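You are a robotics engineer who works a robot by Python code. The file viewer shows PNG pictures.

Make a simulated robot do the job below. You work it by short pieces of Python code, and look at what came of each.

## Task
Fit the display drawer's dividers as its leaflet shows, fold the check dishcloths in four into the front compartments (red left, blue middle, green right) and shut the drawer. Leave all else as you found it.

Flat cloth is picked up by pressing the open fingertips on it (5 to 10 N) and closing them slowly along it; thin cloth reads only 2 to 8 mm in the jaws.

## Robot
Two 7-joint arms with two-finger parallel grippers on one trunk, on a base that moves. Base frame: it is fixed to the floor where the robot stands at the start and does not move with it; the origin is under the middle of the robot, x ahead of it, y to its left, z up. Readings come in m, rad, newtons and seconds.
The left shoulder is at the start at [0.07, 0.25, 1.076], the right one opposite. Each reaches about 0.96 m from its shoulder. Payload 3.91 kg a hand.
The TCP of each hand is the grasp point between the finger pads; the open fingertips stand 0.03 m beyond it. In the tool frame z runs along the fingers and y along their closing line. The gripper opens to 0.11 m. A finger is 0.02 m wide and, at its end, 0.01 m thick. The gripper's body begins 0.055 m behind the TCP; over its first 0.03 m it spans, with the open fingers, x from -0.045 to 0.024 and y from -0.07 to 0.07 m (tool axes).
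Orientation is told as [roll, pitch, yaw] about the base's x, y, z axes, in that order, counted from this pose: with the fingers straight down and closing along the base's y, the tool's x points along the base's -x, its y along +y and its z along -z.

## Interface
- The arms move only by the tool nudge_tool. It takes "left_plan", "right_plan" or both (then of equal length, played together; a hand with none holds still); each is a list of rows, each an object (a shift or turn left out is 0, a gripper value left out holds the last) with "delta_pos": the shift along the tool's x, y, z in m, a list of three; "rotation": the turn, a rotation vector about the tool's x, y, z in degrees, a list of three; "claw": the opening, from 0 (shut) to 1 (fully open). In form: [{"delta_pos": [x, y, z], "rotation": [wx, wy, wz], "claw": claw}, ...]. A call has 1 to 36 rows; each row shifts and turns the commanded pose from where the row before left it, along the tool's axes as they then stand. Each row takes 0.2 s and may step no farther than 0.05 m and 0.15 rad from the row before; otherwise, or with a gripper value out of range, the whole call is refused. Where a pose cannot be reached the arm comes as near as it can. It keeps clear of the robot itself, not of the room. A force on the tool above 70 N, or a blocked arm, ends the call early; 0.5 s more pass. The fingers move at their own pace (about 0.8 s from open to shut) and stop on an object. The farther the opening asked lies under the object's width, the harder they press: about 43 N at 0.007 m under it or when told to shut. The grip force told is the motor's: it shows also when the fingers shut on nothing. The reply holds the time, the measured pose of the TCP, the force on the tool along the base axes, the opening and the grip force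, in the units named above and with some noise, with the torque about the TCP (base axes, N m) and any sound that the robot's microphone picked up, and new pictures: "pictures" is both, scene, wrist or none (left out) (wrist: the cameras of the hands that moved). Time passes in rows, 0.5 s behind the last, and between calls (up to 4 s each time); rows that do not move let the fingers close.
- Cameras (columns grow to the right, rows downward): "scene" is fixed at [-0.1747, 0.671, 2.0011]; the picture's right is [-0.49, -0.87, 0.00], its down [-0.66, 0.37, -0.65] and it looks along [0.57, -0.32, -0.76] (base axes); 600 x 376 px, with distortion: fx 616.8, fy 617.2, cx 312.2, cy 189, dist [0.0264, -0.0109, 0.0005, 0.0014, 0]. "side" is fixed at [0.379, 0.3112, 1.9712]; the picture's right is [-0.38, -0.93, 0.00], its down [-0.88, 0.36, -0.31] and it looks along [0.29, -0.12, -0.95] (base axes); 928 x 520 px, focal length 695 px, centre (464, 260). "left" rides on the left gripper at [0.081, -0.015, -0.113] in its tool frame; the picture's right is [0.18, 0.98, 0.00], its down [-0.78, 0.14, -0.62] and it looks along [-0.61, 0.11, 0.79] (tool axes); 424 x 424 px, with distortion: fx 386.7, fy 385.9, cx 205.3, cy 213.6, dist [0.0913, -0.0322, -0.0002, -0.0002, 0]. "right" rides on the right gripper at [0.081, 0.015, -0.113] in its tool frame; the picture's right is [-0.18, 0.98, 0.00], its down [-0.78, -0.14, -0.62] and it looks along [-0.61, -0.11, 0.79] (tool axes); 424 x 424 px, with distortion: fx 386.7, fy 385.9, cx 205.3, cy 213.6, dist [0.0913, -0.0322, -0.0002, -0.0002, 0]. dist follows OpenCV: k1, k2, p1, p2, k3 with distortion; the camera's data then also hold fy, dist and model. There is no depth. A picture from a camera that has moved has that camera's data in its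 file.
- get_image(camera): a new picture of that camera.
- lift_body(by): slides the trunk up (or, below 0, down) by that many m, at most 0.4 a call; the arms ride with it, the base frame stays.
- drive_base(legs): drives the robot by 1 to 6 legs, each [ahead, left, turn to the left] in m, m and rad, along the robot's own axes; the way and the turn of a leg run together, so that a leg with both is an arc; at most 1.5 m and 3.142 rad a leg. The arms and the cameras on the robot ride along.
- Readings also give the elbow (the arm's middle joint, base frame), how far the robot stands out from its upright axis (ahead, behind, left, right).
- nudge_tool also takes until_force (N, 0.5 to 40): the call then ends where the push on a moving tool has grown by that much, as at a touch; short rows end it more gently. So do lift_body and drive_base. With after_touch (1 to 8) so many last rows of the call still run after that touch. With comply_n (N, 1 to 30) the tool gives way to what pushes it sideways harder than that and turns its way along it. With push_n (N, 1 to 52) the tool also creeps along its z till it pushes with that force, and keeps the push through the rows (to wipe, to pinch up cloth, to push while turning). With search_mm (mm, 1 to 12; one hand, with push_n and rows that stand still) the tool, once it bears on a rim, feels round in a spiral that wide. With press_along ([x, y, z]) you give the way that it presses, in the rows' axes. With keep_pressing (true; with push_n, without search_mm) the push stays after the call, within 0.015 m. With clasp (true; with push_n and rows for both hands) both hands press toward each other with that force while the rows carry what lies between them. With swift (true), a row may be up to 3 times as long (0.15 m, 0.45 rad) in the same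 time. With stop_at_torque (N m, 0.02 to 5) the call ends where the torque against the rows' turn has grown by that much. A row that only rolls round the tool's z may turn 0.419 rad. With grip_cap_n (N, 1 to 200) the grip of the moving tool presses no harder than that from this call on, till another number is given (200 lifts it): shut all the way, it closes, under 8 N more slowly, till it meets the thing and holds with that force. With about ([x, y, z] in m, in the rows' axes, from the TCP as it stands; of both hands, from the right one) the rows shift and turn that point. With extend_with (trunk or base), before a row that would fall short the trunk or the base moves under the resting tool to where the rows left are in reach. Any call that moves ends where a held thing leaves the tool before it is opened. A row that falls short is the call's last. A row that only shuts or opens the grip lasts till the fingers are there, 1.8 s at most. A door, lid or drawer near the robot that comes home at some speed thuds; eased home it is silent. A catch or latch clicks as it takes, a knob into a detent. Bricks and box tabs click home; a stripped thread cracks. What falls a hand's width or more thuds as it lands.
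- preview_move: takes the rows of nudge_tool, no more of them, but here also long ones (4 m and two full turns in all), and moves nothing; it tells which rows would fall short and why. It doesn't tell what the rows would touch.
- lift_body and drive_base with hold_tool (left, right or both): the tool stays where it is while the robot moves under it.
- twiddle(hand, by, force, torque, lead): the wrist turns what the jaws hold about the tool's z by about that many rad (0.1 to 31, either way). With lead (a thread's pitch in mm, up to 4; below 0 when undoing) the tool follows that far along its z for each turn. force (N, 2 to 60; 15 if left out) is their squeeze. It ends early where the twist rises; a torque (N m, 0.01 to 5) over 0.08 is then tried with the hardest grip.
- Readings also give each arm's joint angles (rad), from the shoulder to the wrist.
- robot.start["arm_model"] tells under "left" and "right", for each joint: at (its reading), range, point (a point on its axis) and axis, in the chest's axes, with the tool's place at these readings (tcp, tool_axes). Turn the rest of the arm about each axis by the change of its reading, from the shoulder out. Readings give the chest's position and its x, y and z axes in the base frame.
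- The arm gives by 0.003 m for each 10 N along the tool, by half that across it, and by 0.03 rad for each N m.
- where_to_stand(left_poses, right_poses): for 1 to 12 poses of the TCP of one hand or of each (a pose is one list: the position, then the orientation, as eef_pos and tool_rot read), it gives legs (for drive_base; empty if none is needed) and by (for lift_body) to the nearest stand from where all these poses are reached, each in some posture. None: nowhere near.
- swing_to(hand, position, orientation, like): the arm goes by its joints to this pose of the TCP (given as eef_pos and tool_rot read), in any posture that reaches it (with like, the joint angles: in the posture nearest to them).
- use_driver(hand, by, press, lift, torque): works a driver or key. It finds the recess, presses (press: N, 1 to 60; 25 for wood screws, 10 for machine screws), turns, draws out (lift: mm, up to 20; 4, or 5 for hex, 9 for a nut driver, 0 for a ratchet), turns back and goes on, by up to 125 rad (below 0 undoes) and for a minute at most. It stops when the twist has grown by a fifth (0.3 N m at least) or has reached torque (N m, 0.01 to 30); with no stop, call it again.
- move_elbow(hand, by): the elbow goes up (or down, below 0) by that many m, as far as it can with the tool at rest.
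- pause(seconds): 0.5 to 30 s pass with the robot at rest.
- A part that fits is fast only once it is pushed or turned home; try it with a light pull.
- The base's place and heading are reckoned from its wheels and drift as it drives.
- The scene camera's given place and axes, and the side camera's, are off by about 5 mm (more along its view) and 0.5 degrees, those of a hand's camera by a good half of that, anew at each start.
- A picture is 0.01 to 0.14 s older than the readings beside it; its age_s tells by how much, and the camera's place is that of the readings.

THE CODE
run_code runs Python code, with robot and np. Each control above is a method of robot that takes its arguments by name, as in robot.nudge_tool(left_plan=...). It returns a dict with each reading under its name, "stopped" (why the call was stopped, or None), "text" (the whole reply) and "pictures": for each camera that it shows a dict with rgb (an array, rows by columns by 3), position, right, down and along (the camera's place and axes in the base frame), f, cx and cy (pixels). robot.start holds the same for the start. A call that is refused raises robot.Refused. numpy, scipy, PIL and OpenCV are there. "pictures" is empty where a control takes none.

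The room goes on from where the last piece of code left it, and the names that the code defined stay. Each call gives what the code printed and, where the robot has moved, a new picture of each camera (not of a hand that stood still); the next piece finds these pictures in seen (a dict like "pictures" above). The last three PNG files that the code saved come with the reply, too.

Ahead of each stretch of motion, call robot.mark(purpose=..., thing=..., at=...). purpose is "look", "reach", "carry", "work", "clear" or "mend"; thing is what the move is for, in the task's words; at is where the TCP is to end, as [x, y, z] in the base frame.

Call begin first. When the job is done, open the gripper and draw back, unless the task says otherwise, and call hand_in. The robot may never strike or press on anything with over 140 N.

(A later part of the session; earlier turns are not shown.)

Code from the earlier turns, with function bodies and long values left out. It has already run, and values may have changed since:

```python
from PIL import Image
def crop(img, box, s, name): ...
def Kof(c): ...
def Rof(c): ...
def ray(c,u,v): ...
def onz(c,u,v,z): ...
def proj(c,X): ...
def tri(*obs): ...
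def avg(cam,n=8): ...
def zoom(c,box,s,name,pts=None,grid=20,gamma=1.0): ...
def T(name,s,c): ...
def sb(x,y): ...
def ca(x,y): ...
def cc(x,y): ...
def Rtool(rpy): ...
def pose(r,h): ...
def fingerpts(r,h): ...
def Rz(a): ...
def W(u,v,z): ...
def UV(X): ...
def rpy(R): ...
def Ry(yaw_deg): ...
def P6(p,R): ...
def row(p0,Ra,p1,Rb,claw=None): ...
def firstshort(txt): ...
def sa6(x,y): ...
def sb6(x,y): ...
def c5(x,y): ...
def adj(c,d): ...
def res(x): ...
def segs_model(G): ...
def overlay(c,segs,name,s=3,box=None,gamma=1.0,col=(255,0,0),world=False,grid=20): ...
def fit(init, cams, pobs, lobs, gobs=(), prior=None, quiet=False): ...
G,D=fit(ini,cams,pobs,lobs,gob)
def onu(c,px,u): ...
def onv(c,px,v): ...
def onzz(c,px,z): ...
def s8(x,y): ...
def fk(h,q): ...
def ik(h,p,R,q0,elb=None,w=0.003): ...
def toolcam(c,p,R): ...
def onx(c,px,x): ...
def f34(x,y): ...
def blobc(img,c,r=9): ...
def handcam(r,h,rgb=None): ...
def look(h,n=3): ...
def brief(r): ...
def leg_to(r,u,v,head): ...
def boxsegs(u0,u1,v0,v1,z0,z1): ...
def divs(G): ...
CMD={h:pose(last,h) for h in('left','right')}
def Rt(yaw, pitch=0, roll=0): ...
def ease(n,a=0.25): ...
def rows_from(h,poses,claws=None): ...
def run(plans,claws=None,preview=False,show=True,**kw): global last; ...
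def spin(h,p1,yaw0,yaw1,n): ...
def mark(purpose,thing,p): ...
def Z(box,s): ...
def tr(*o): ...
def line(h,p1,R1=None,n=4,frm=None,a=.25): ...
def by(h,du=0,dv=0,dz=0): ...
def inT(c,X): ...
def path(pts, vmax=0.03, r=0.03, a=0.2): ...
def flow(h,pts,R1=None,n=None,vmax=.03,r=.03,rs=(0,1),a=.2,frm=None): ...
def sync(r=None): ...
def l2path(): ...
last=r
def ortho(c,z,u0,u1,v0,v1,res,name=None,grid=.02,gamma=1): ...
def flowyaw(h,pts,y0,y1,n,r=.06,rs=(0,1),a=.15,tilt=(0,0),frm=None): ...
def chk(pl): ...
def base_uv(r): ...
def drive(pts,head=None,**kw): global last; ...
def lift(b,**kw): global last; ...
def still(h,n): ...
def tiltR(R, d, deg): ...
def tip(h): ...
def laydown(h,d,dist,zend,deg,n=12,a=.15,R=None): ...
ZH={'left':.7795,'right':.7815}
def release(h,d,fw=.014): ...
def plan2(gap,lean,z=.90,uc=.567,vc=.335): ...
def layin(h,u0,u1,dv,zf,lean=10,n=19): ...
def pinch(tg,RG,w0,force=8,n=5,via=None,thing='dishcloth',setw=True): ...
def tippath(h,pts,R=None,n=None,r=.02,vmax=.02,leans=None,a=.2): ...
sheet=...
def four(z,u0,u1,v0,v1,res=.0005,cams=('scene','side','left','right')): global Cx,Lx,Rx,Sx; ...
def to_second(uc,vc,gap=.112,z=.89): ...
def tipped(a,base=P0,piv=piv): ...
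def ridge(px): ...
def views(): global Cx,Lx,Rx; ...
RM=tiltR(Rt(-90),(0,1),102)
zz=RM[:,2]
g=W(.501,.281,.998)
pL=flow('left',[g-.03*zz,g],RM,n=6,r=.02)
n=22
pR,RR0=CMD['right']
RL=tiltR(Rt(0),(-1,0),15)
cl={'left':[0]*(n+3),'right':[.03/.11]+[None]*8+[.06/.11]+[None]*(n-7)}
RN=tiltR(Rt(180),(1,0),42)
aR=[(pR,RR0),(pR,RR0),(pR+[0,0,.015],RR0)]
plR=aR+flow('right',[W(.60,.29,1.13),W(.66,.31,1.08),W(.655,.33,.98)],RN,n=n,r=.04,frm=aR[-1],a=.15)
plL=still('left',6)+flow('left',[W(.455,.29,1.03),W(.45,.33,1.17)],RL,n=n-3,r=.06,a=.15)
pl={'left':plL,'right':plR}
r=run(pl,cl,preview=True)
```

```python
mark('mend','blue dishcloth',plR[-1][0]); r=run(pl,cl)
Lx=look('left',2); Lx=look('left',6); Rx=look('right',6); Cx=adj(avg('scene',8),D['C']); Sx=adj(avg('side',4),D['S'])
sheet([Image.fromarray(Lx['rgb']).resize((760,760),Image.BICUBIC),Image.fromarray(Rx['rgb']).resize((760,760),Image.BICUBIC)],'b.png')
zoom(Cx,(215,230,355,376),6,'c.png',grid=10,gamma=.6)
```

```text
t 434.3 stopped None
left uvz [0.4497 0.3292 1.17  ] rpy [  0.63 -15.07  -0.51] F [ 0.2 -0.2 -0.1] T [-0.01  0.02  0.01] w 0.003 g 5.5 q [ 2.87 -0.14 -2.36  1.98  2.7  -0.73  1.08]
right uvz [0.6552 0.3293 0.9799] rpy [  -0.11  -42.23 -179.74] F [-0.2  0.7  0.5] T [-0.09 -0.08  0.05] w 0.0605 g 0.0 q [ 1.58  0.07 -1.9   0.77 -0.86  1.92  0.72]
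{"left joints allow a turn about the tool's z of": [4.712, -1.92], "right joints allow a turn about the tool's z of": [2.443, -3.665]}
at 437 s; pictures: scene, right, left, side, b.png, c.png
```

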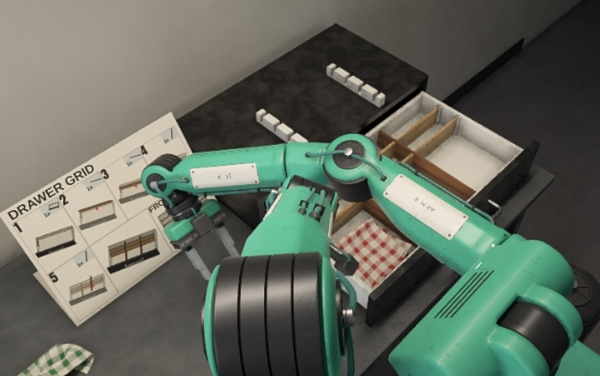

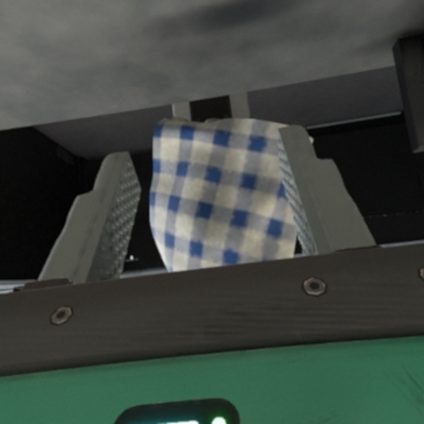

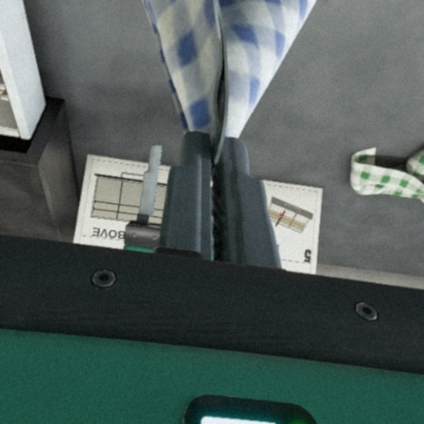

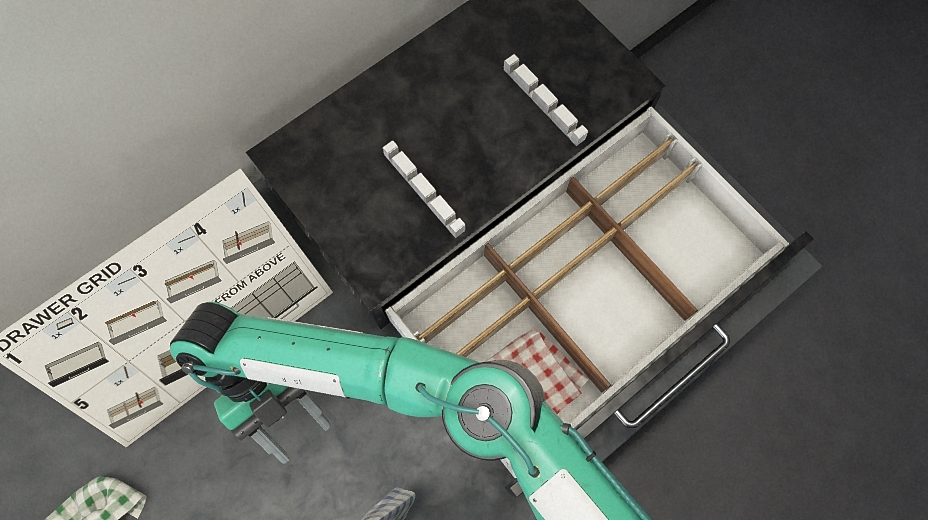

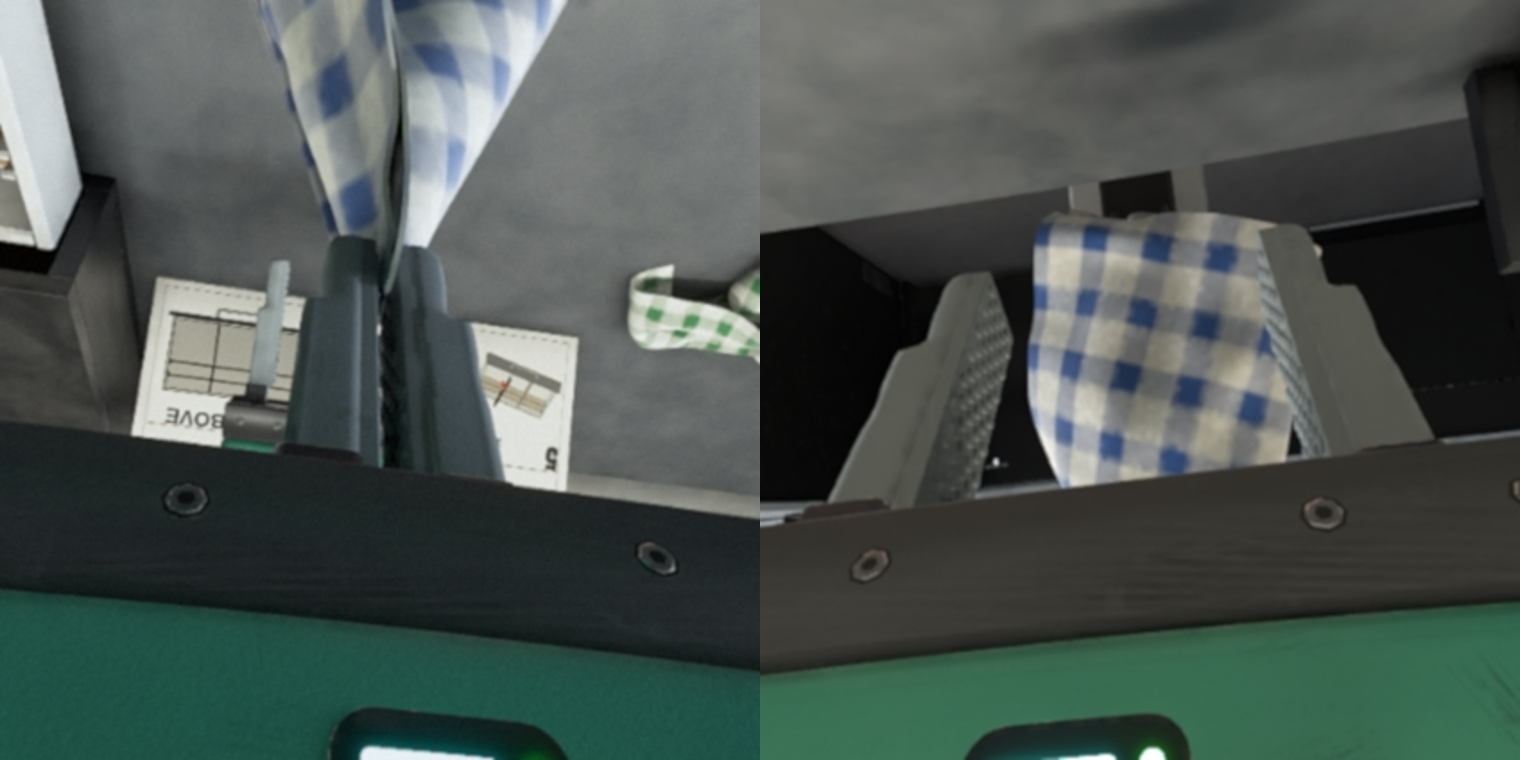

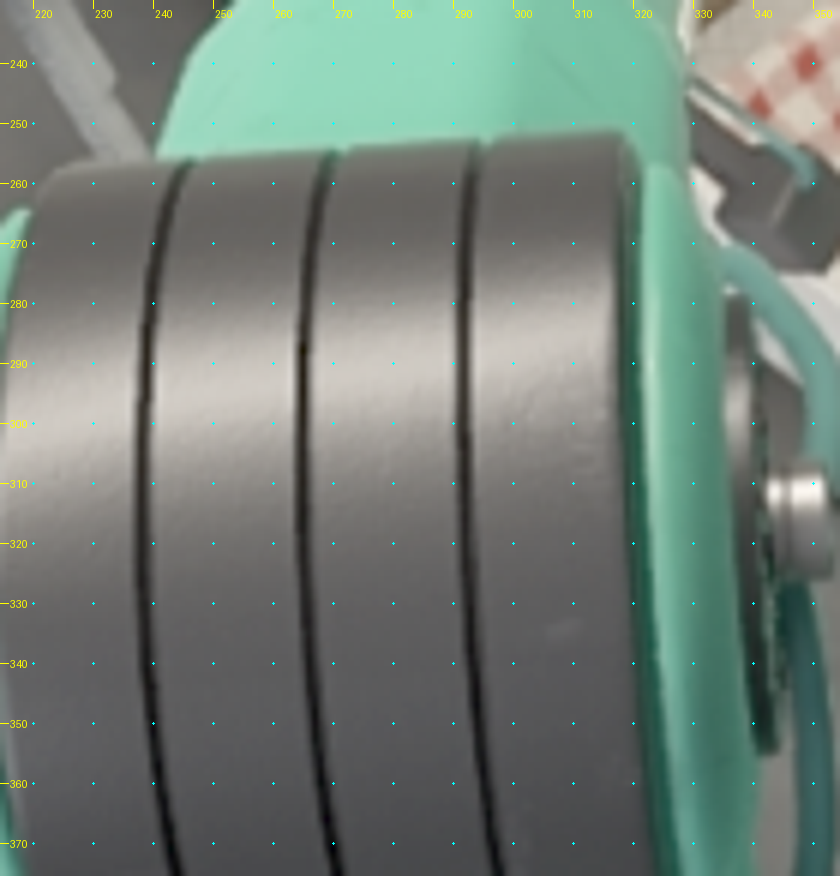

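```python
Rx=look('right',10); Sx=adj(avg('side',8),D['S'])
zoom(Rx,(135,100,335,285),5.5,'a.png',grid=10,gamma=.75); zoom(Sx,(350,475,430,520),12,'b.png',grid=10,gamma=.7)
for b in [(313,140),(300,128),(297,245),(290,262)]:
    print(b,tr((Sx,(414,494)),(Rx,b)),tr((Sx,(399,488)),(Rx,b)))
print(last['left_elbow'] if 'left_elbow' in last else [k for k in last])
```

```text
(313, 140) (array([0.4851, 0.2548, 0.9063]), [0.0007, 0.0007]) (array([0.5057, 0.2626, 0.9137]), [0.0044, 0.0044])
(300, 128) (array([0.4847, 0.2593, 0.8941]), [0.0031, 0.0031]) (array([0.5055, 0.2668, 0.9023]), [0.0009, 0.0009])
(297, 245) (array([0.4807, 0.2643, 0.9865]), [0.0138, 0.0138]) (array([0.4998, 0.2709, 0.9881]), [0.0095, 0.0095])
(290, 262) (array([0.4802, 0.2675, 0.9988]), [0.0178, 0.0178]) (array([0.4991, 0.2739, 0.9995]), [0.0132, 0.0132])
[0.0352, 0.5851, 1.579]
at 437 s; pictures: a.png, b.png
```

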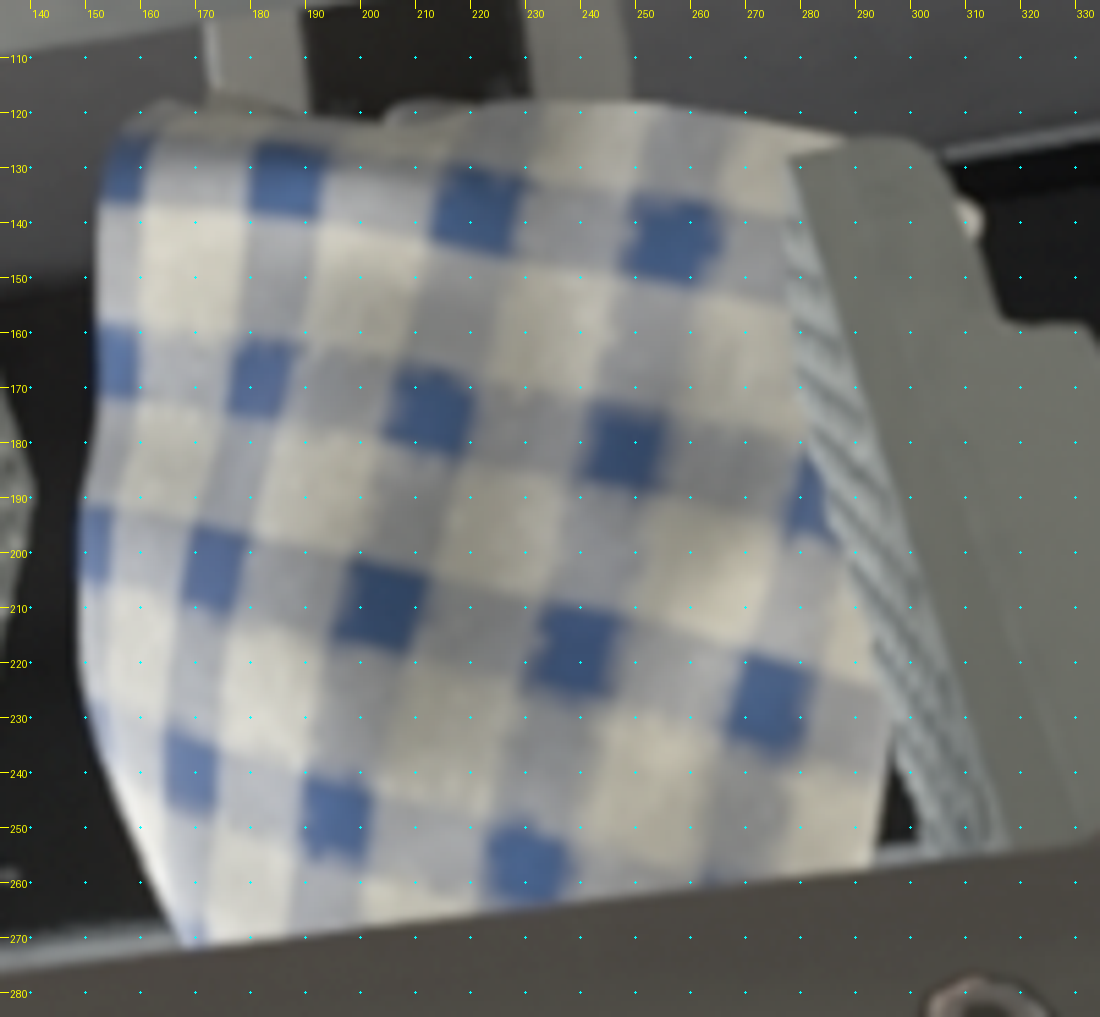

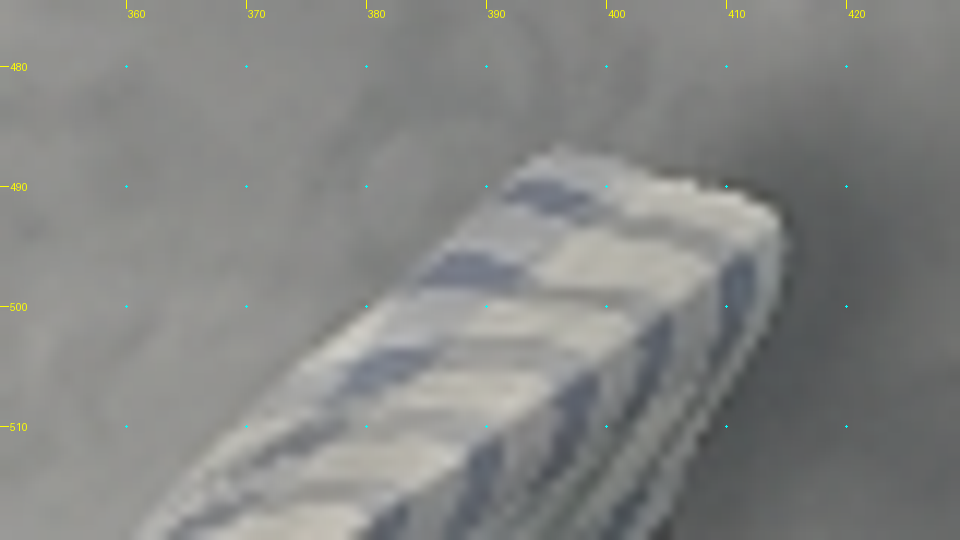

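```python
sync(); n=14; tL=tip('left'); RL0=CMD['left'][1]
plL=[]
for e in ease(n,.15):
    Rn=Rz(np.radians(92*e))@RL0; plL.append((tL-.03*Rn[:,2],Rn))
RN=tiltR(Rt(162),(.95,-.31),58); zz=RN[:,2]
plR=line('right',W(.60,.345,.95),RN,n=n)
pl={'left':plL,'right':plR}; chk(pl); cl={'left':[0]*n,'right':[.05/.11]*n}
r=run(pl,cl,preview=True)
if 'every row is in reach' in r['text']:
    mark('mend','blue dishcloth',plR[-1][0]); r=run(pl,cl)
    Rx=look('right',2); Rx=look('right',8); Sx=adj(avg('side',6),D['S']); Cx=adj(avg('scene',6),D['C'])
    zoom(Rx,(100,30,340,280),4,'a.png',grid=10,gamma=.75)
```

```text
left 14 max step 0.001 7.71 (8.59)
right 14 max step 0.006 2.23 (8.59)
every row is in reach
t 440.0 stopped None
left uvz [0.458  0.3218 1.171 ] rpy [  0.52 -15.01  91.62] F [ 0.2 -0.2  0.1] T [-0.    0.02  0.01] w 0.003 g 4.7 q [ 2.55 -0.09 -2.18  1.72  2.54 -1.29  2.79]
right uvz [0.5998 0.3453 0.9503] rpy [ -0.52 -57.81 161.98] F [0.1 0.9 0.3] T [-0.1  -0.03  0.1 ] w 0.0504 g 0.0 q [ 1.47  0.2  -1.83  0.96 -0.61  1.79  1.06]
{"left joints allow a turn about the tool's z of": [6.283, -0.349], "right joints allow a turn about the tool's z of": [2.269, -4.189]}
at 441 s; pictures: scene, right, left, side, a.png
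```

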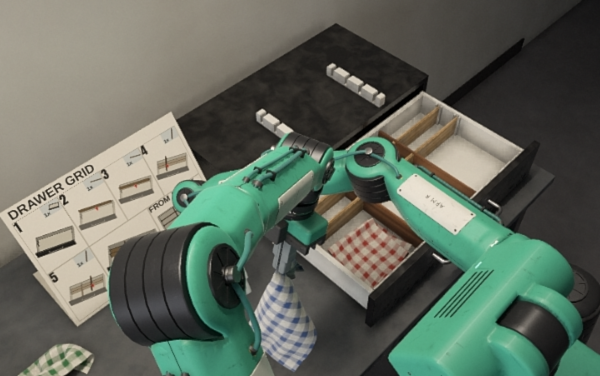

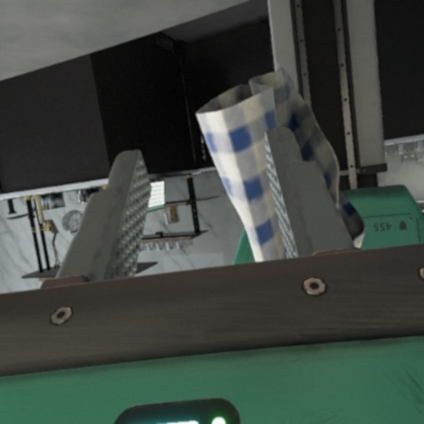

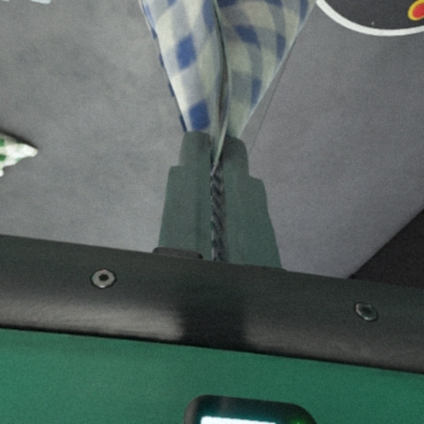

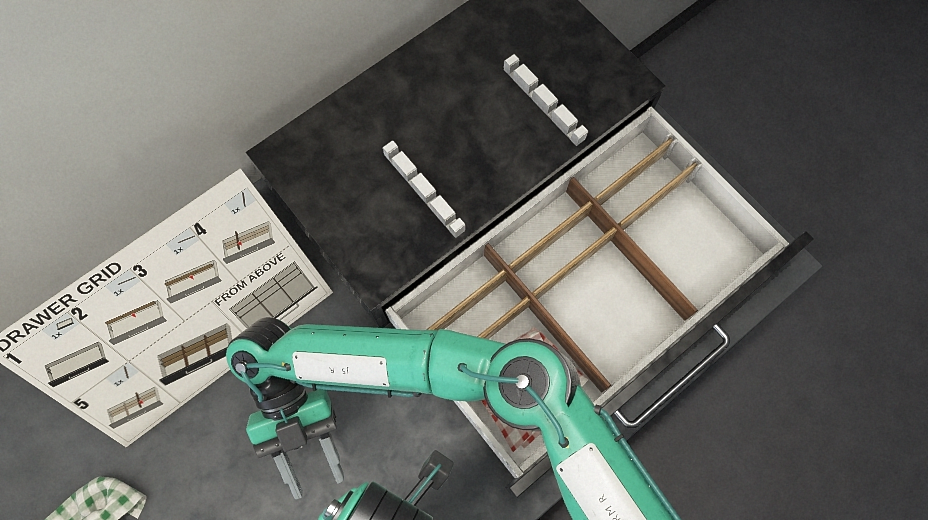

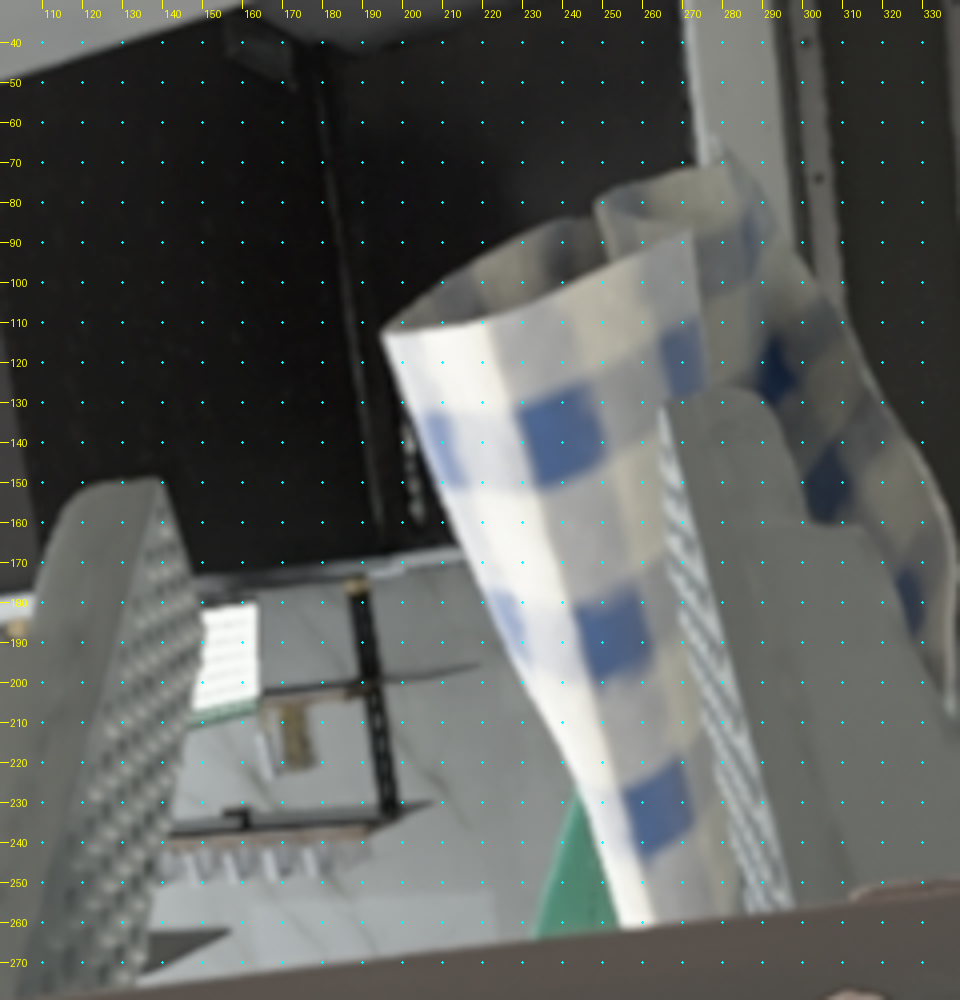

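```python
def rdir(c,px):
    d=ray(c,*px); d=np.array(d[-1] if isinstance(d,tuple) else d); return d/np.linalg.norm(d)
pred=tL+Rz(np.radians(92))@(W(.490,.256,.906)-tL); print('pred',UV(pred),'cam',UV(Rx['position']))
for t in(.20,.21,.22,.23): print(t,[np.round(UV(Rx['position']+t*rdir(Rx,p)),3) for p in[(222,110),(195,113),(272,88)]])
# distance from the pitch along the (near upright) fold
from scipy.optimize import brentq
pp=[(238,138),(252,188.5),(264,232)]
for uu in(.52,.53,.54):
    X=[onu(Rx,p,uu) for p in pp]; print(uu,np.round(X,3).tolist(),np.linalg.norm(np.diff(X,axis=0),axis=1))
zoom(Cx,(240,260,330,376),8,'c.png',grid=10,gamma=.7)
```

```text
pred [0.5297 0.3645 0.906 ] cam [0.7262 0.2871 0.9412]
0.2 [array([0.541, 0.355, 0.91 ]), array([0.546, 0.367, 0.909]), array([0.535, 0.33 , 0.904])]
0.21 [array([0.531, 0.358, 0.908]), array([0.537, 0.371, 0.908]), array([0.525, 0.332, 0.902])]
0.22 [array([0.522, 0.361, 0.907]), array([0.528, 0.375, 0.906]), array([0.515, 0.334, 0.9  ])]
0.23 [array([0.513, 0.365, 0.905]), array([0.519, 0.379, 0.905]), array([0.506, 0.337, 0.898])]
0.52 [[0.52, 0.355, 0.923], [0.52, 0.351, 0.951], [0.52, 0.347, 0.976]] [0.0288 0.0251]
0.53 [[0.53, 0.352, 0.924], [0.53, 0.348, 0.951], [0.53, 0.344, 0.974]] [0.0274 0.0239]
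0.54 [[0.54, 0.348, 0.925], [0.54, 0.345, 0.95], [0.54, 0.341, 0.973]] [0.026  0.0226]
at 441 s; pictures: c.png
```

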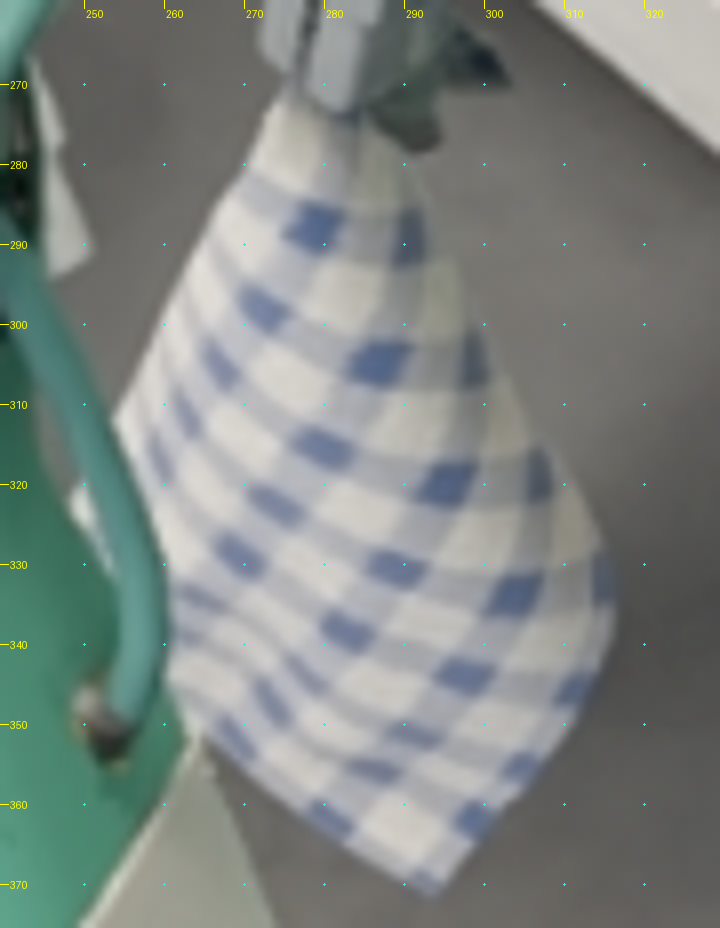

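```python
sync()
RN=tiltR(Rt(171),(.99,-.16),58); zz=RN[:,2]; tp=W(.506,.361,.914); g=tp-.03*zz
pR=flow('right',[g-.035*zz,g],RN,n=7,r=.02,rs=(0,.5)); pl={'right':pR+[pR[-1]]*6}; cl={'right':[.056/.11]*7+[.04/.11,.025/.11,.012/.11,0,0,0]}
r=run(pl,cl,preview=True)
if 'every row is in reach' in r['text']:
    mark('mend','blue dishcloth',g); r=run(pl,cl)
    Rx=look('right',4); zoom(Rx,(100,0,340,280),3.5,'a.png',grid=10,gamma=.75)
```

```text
every row is in reach
t 454.5 stopped None
left uvz [0.4584 0.322  1.1708] rpy [  0.52 -15.01  91.45] F [ 0.3 -0.2  0. ] T [-0.    0.02  0.01] w 0.003 g 4.8 q [ 2.55 -0.09 -2.18  1.72  2.54 -1.29  2.78]
right uvz [0.5314 0.3563 0.9292] rpy [  0.34 -58.21 170.87] F [0.1 1.2 0.3] T [-0.11 -0.03  0.13] w 0.0029 g 9.1 q [ 1.45  0.23 -1.85  1.19 -0.67  1.74  1.06]
{"right joints allow a turn about the tool's z of": [2.269, -4.189]}
at 455 s; pictures: scene, right, side, a.png
```

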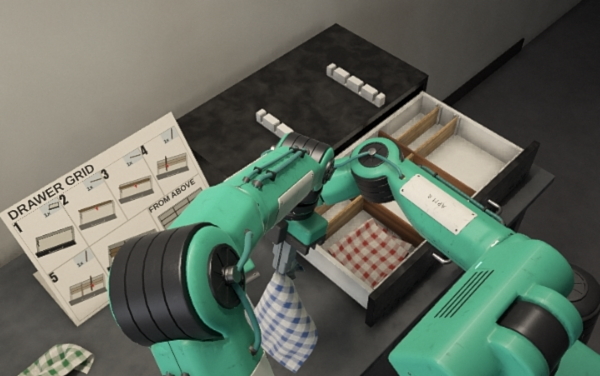

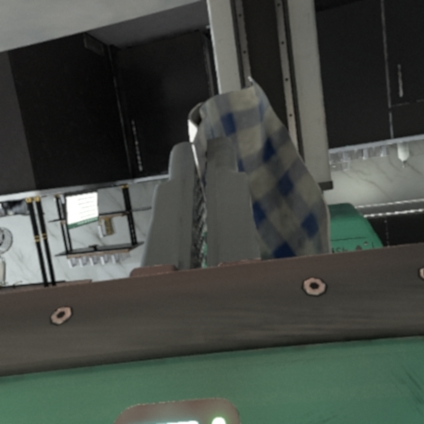

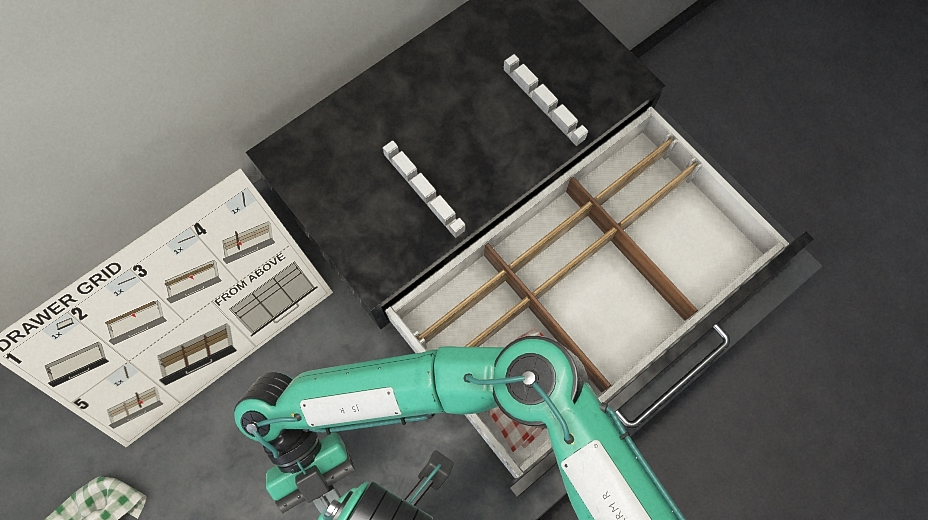

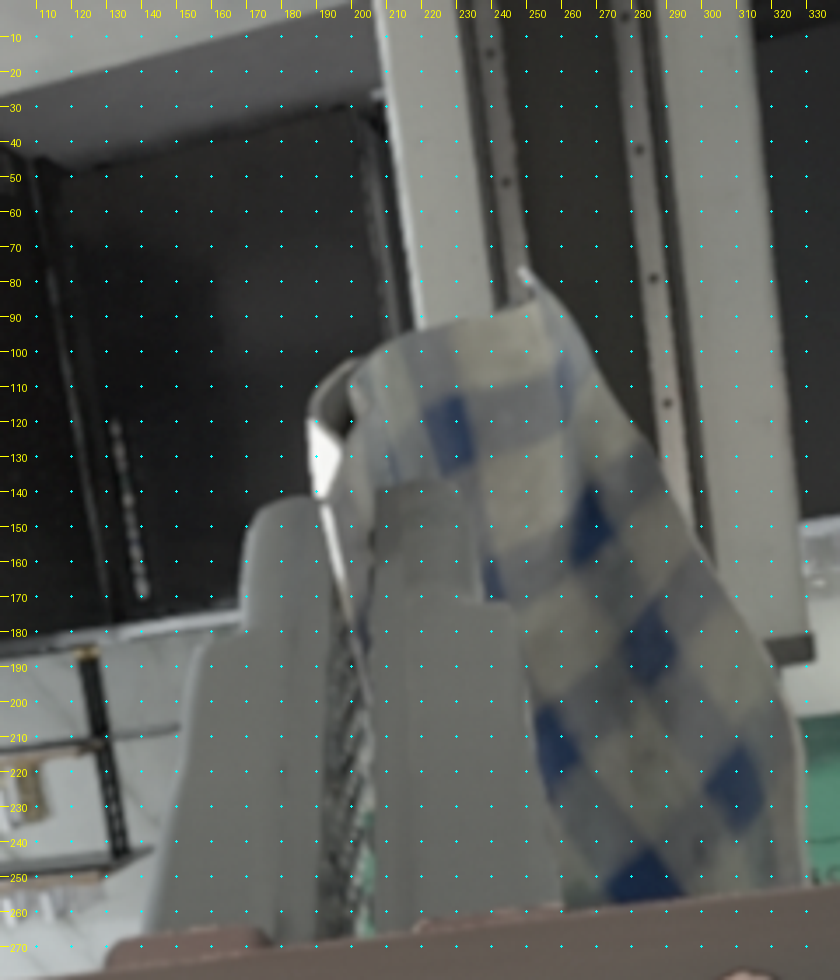

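```python
sync(); n=18
RLf=tiltR(Rt(0),(-1,0),15); RRf=tiltR(Rt(180),(-1,0),12)
plL=tippath('left',[W(.44,.41,.975)],RLf,n=n,a=.15)
plR=tippath('right',[W(.62,.39,.92),W(.695,.41,.975)],RRf,n=n,r=.1,a=.15)
pl={'left':plL,'right':plR}; chk(pl); cl={h:[0]*n for h in pl}
print(np.round([np.linalg.norm(a[0]+.03*a[1][:,2]-b[0]-.03*b[1][:,2]) for a,b in zip(plL,plR)],3))
r=run(pl,cl,preview=True)
if 'every row is in reach' in r['text']:
    mark('mend','blue dishcloth',plR[-1][0]); r=run(pl,cl); print(r['left_elbow'])
    Lx=look('left',2); Lx=look('left',5); Rx=look('right',5); Cx=adj(avg('scene',6),D['C'])
    sheet([Image.fromarray(Lx['rgb']).resize((760,760),Image.BICUBIC),Image.fromarray(Rx['rgb']).resize((760,760),Image.BICUBIC)],'b.png')
    zoom(Cx,(130,230,310,376),6,'c.png',grid=10,gamma=.6)
```

```text
left 18 max step 0.0124 5.92 (8.59)
right 18 max step 0.0123 4.57 (8.59)
[0.233 0.229 0.222 0.217 0.212 0.208 0.206 0.205 0.205 0.206 0.209 0.214 0.22  0.228 0.237 0.246 0.252 0.255]
every row is in reach
t 458.6 stopped None
left uvz [0.4329 0.41   1.0041] rpy [ -0.34 -15.18   0.17] F [ 1.7 -0.1  0.2] T [-0.01 -0.08  0.02] w 0.003 g 5.8 q [ 2.33  0.12 -2.31  2.26  1.57 -0.76  1.95]
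right uvz [0.6879 0.4102 1.0048] rpy [ -0.11  11.92 179.98] F [-2.6 -0.9 -1. ] T [ 0.1  -0.07  0.01] w 0.0029 g 8.8 q [ 1.84  0.11 -2.    1.34 -1.41  1.17  1.19]
{"left joints allow a turn about the tool's z of": [4.887, -1.047], "right joints allow a turn about the tool's z of": [2.094, -4.189]}
[0.1751, 0.737, 1.467]
at 460 s; pictures: scene, right, left, side, b.png, c.png
```

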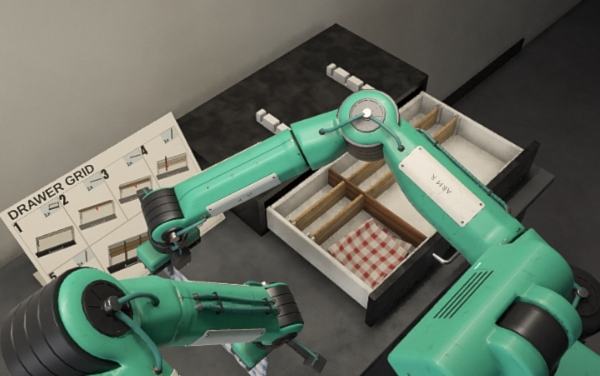

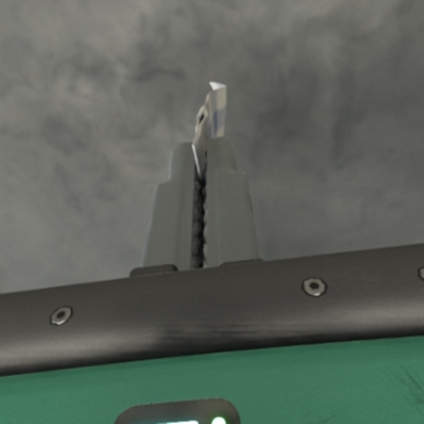

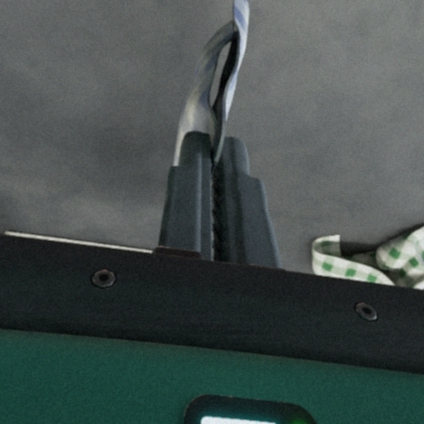

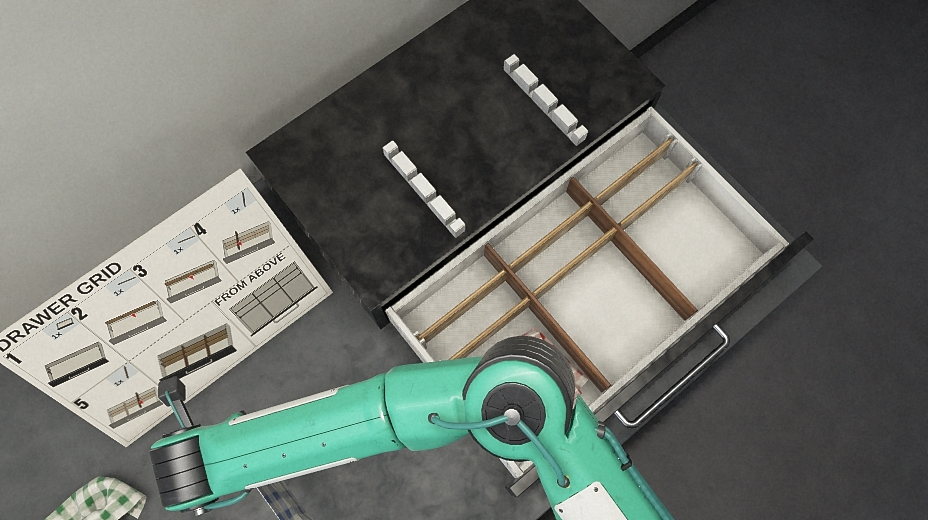

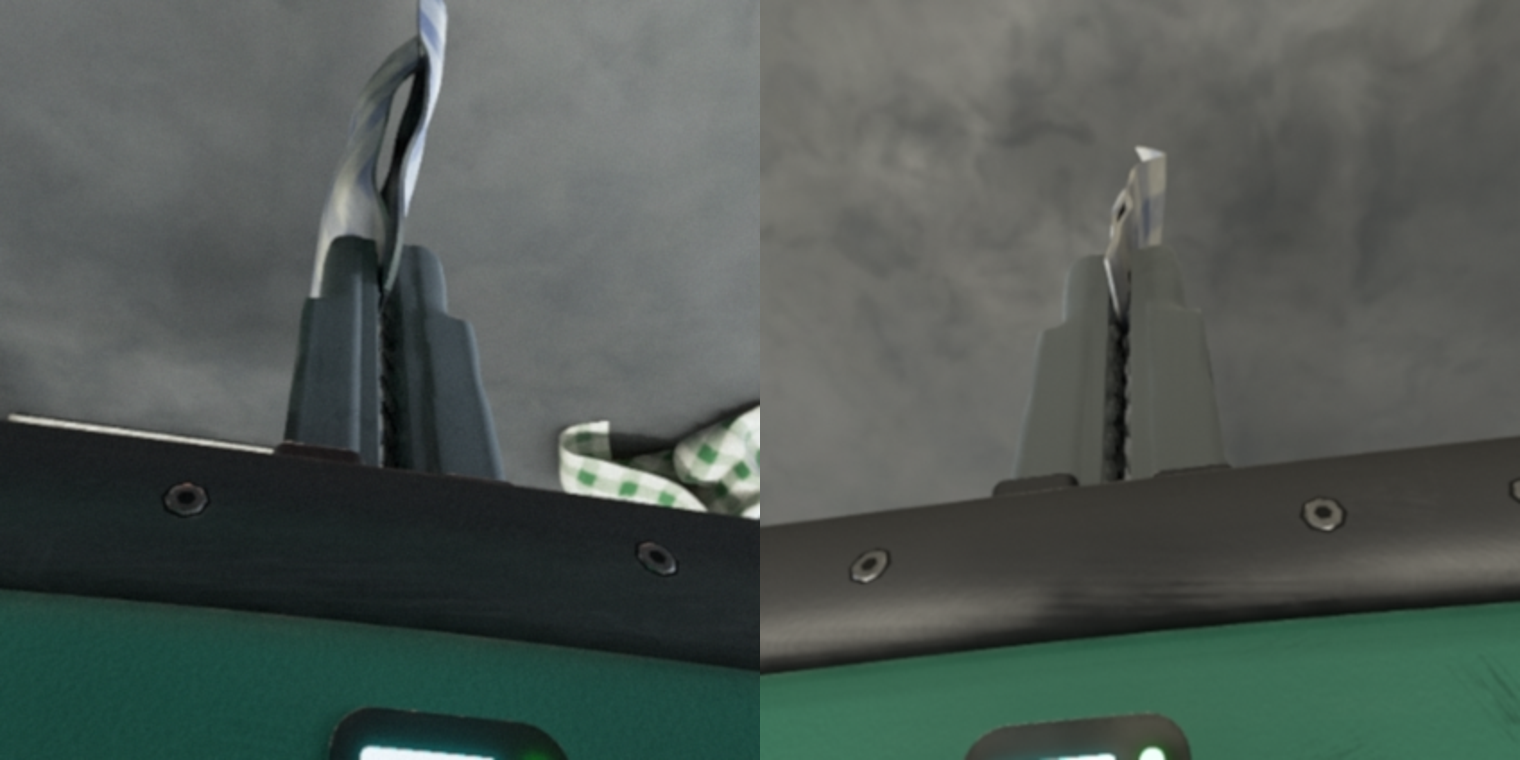

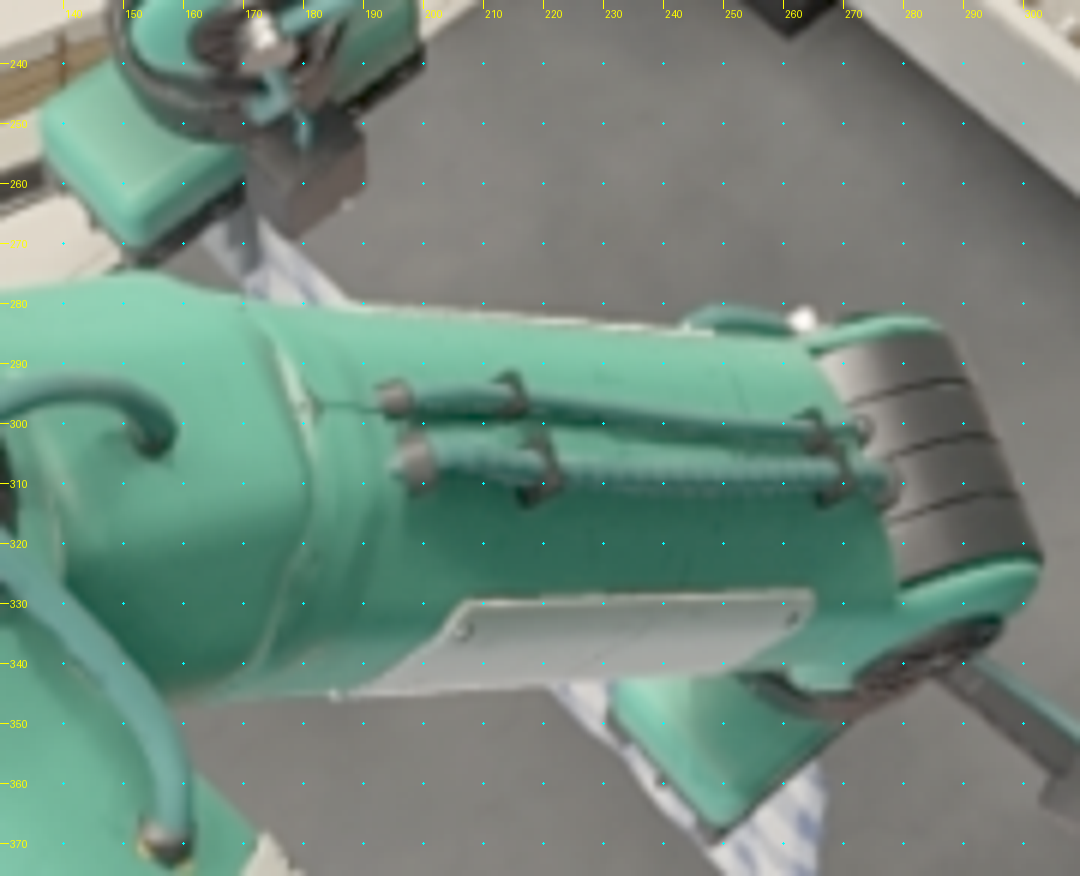

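```python
n=13; pl={}; cl={}
for h,u,Ra in(('left',.441,RLf),('right',.694,RRf)):
    q,s,_=path([tip(h),W(u,.435,.918),W(u,.285,ZH[h]+.012)],r=.025); out=[]
    for e in ease(n,.15):
        t=np.array([np.interp(e*s[-1],s,q[:,k]) for k in range(3)]); Rn=tiltR(Ra,(0,-1),20*np.clip((e-.2)/.6,0,1)); out.append((t-.03*Rn[:,2],Rn))
    p,R=out[-1]; dd=W(0,-1,0)
    out+=[(p,R),(p+dd*.007+[0,0,.003],R),(p+dd*.014+[0,0,.008],R)]
    pl[h]=out; cl[h]=[0]*n+[.03/.11,None,None]
chk(pl); r=run(pl,cl,preview=True)
if 'every row is in reach' in r['text']:
    mark('mend','blue dishcloth',pl['left'][-1][0]); r=run(pl,cl); print(r['left_elbow'])
    four(.784,.39,.75,.2,.48,res=.0005)
```

```text
left 16 max step 0.0242 3.02 (8.59)
right 16 max step 0.0241 3.02 (8.59)
every row is in reach
t 463.5 stopped None
left uvz [0.4333 0.2585 0.8271] rpy [ 20.51 -13.92  -4.81] F [-0.  -0.1  0.2] T [-0.03 -0.    0.01] w 0.0301 g 0.1 q [ 1.5  -0.22 -2.05  1.64  1.32 -1.52  1.89]
right uvz [0.6881 0.2605 0.8297] rpy [-20.51  11.17 175.97] F [-0.7 -0.4 -1.1] T [ 0.1  -0.1  -0.02] w 0.0299 g 0.1 q [ 1.54  0.51 -2.06  1.47 -1.52  0.67  0.98]
{"left joints allow a turn about the tool's z of": [4.887, -1.396], "right joints allow a turn about the tool's z of": [2.269, -3.84]}
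[0.2981, 0.6289, 1.168]
at 463 s; pictures: scene, right, left, side, a.png
```

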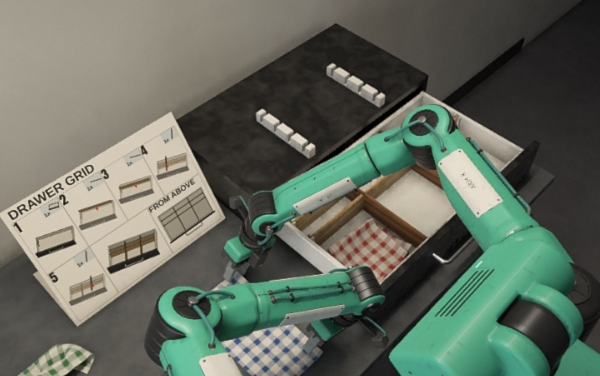

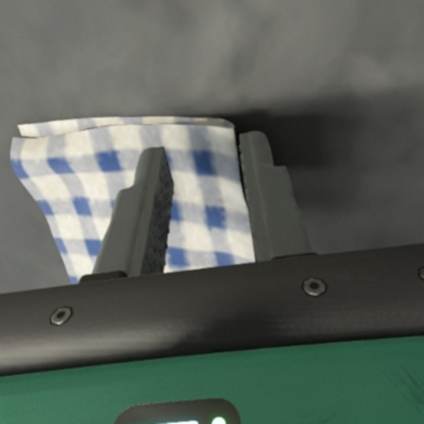

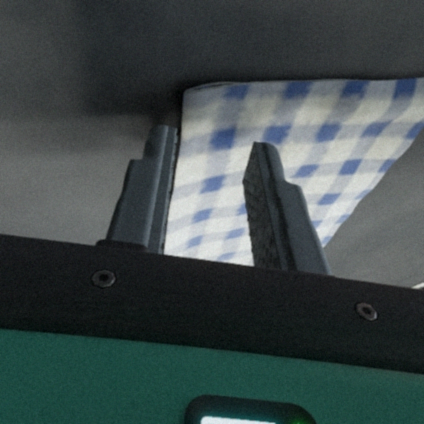

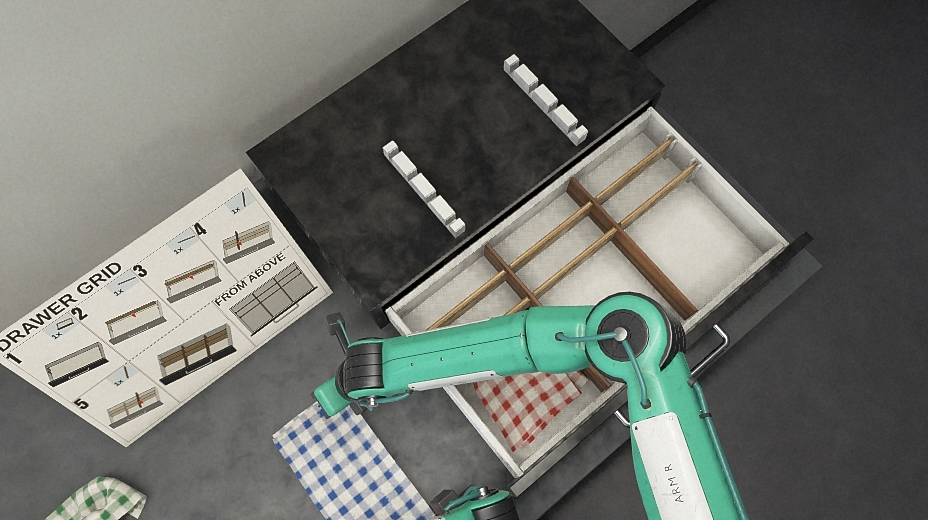

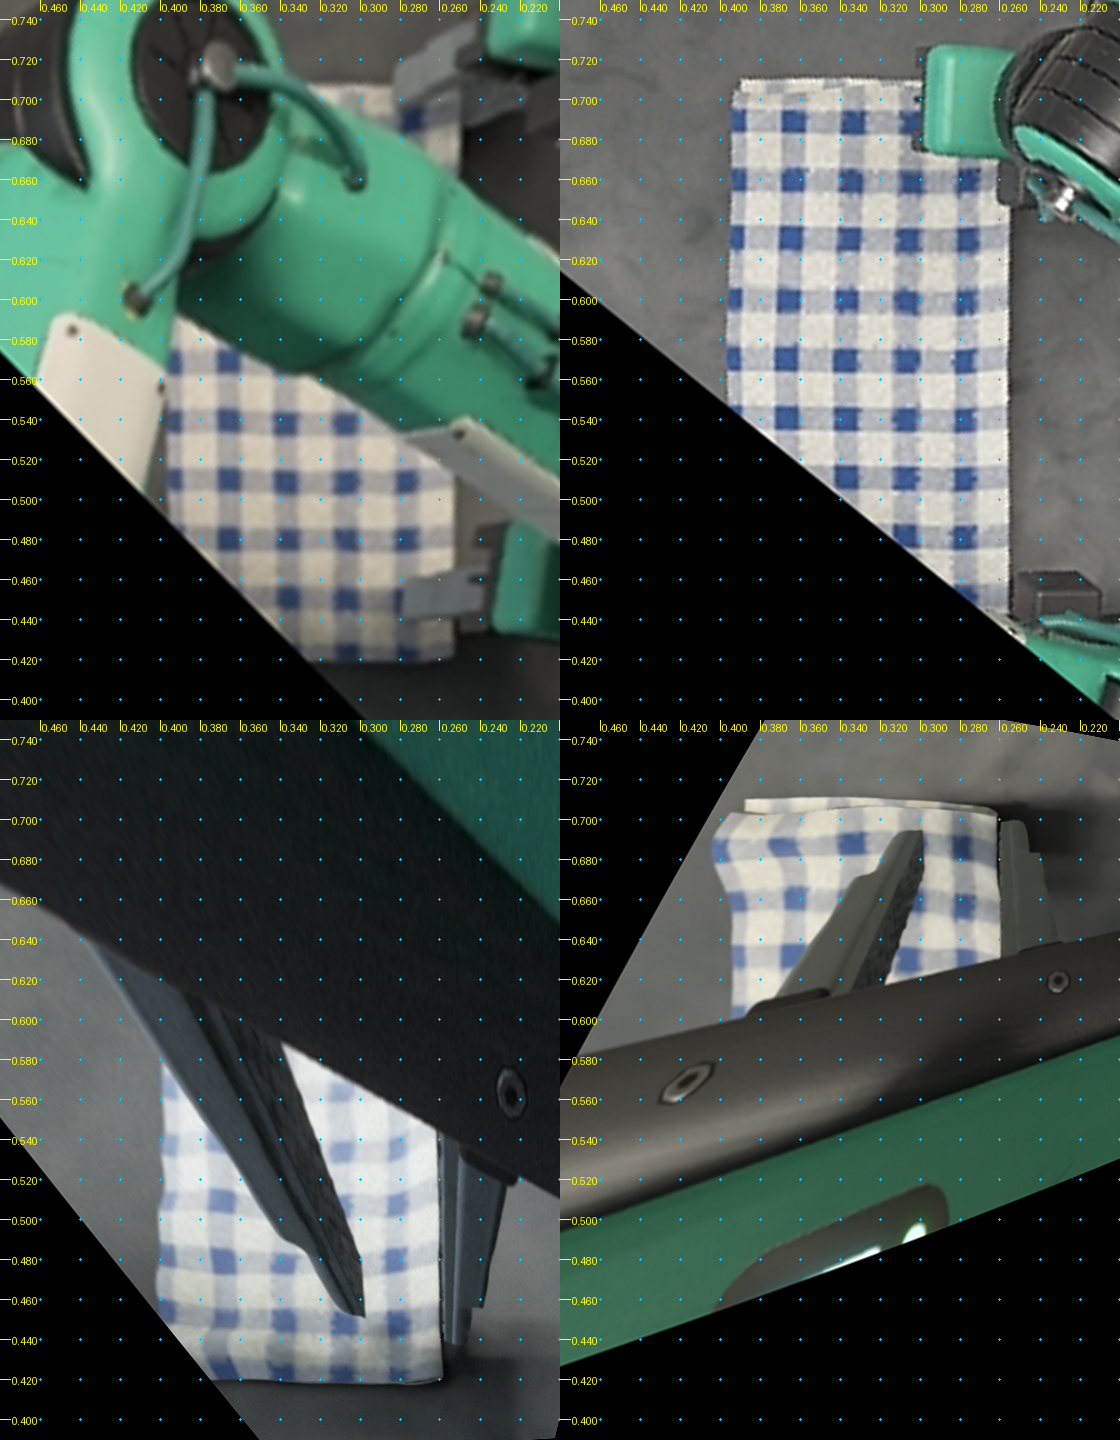

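```python
sync(); n=17; pl={}; cl={}
for h,y0,y1,mid,tg_ in(('left',0,-90,W(.46,.37,.92),W(.565,.382,.885)),('right',180,90,W(.66,.265,.92),W(.565,.27,.887))):
    p,R=CMD[h]
    pl[h]=flowyaw(h,[p+[0,0,.055],mid,tg_],y0,y1,n,r=.04,rs=(.1,1),a=.15)
    cl[h]=[None]*6+[.055/.11]+[None]*(n-7)
chk(pl); r=run(pl,cl,preview=True)
if 'every row is in reach' in r['text']:
    mark('reach','blue dishcloth',pl['left'][-1][0]); r=run(pl,cl)
    Lx=look('left',5); Rx=look('right',5); ims=[]
    for c in(Lx,Rx): ortho(c,.785,.48,.65,.24,.42,.00025,'a.png',grid=.01); ims.append(Image.open('a.png').copy())
    sheet(ims,'a.png')
```

```text
left 17 max step 0.0181 6.92 (8.59)
right 17 max step 0.0132 6.91 (8.59)
every row is in reach
t 467.4 stopped None
left uvz [0.5654 0.3823 0.8847] rpy [  0.    -0.11 -90.3 ] F [-0.1 -0.1  0.1] T [-0.01 -0.04  0.  ] w 0.055 g 0.1 q [ 1.65  0.26 -2.    1.66  1.61 -1.15 -0.22]
right uvz [0.5642 0.2705 0.8864] rpy [-0.29  0.23 89.96] F [ 0.  -0.2 -0.6] T [ 0.03 -0.01  0.  ] w 0.0549 g 0.2 q [ 1.77  0.44 -2.16  1.79 -1.5   1.04  2.87]
{"left joints allow a turn about the tool's z of": [2.618, -2.443], "right joints allow a turn about the tool's z of": [0.175, -2.793]}
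at 467 s; pictures: scene, right, left, side, a.png
```

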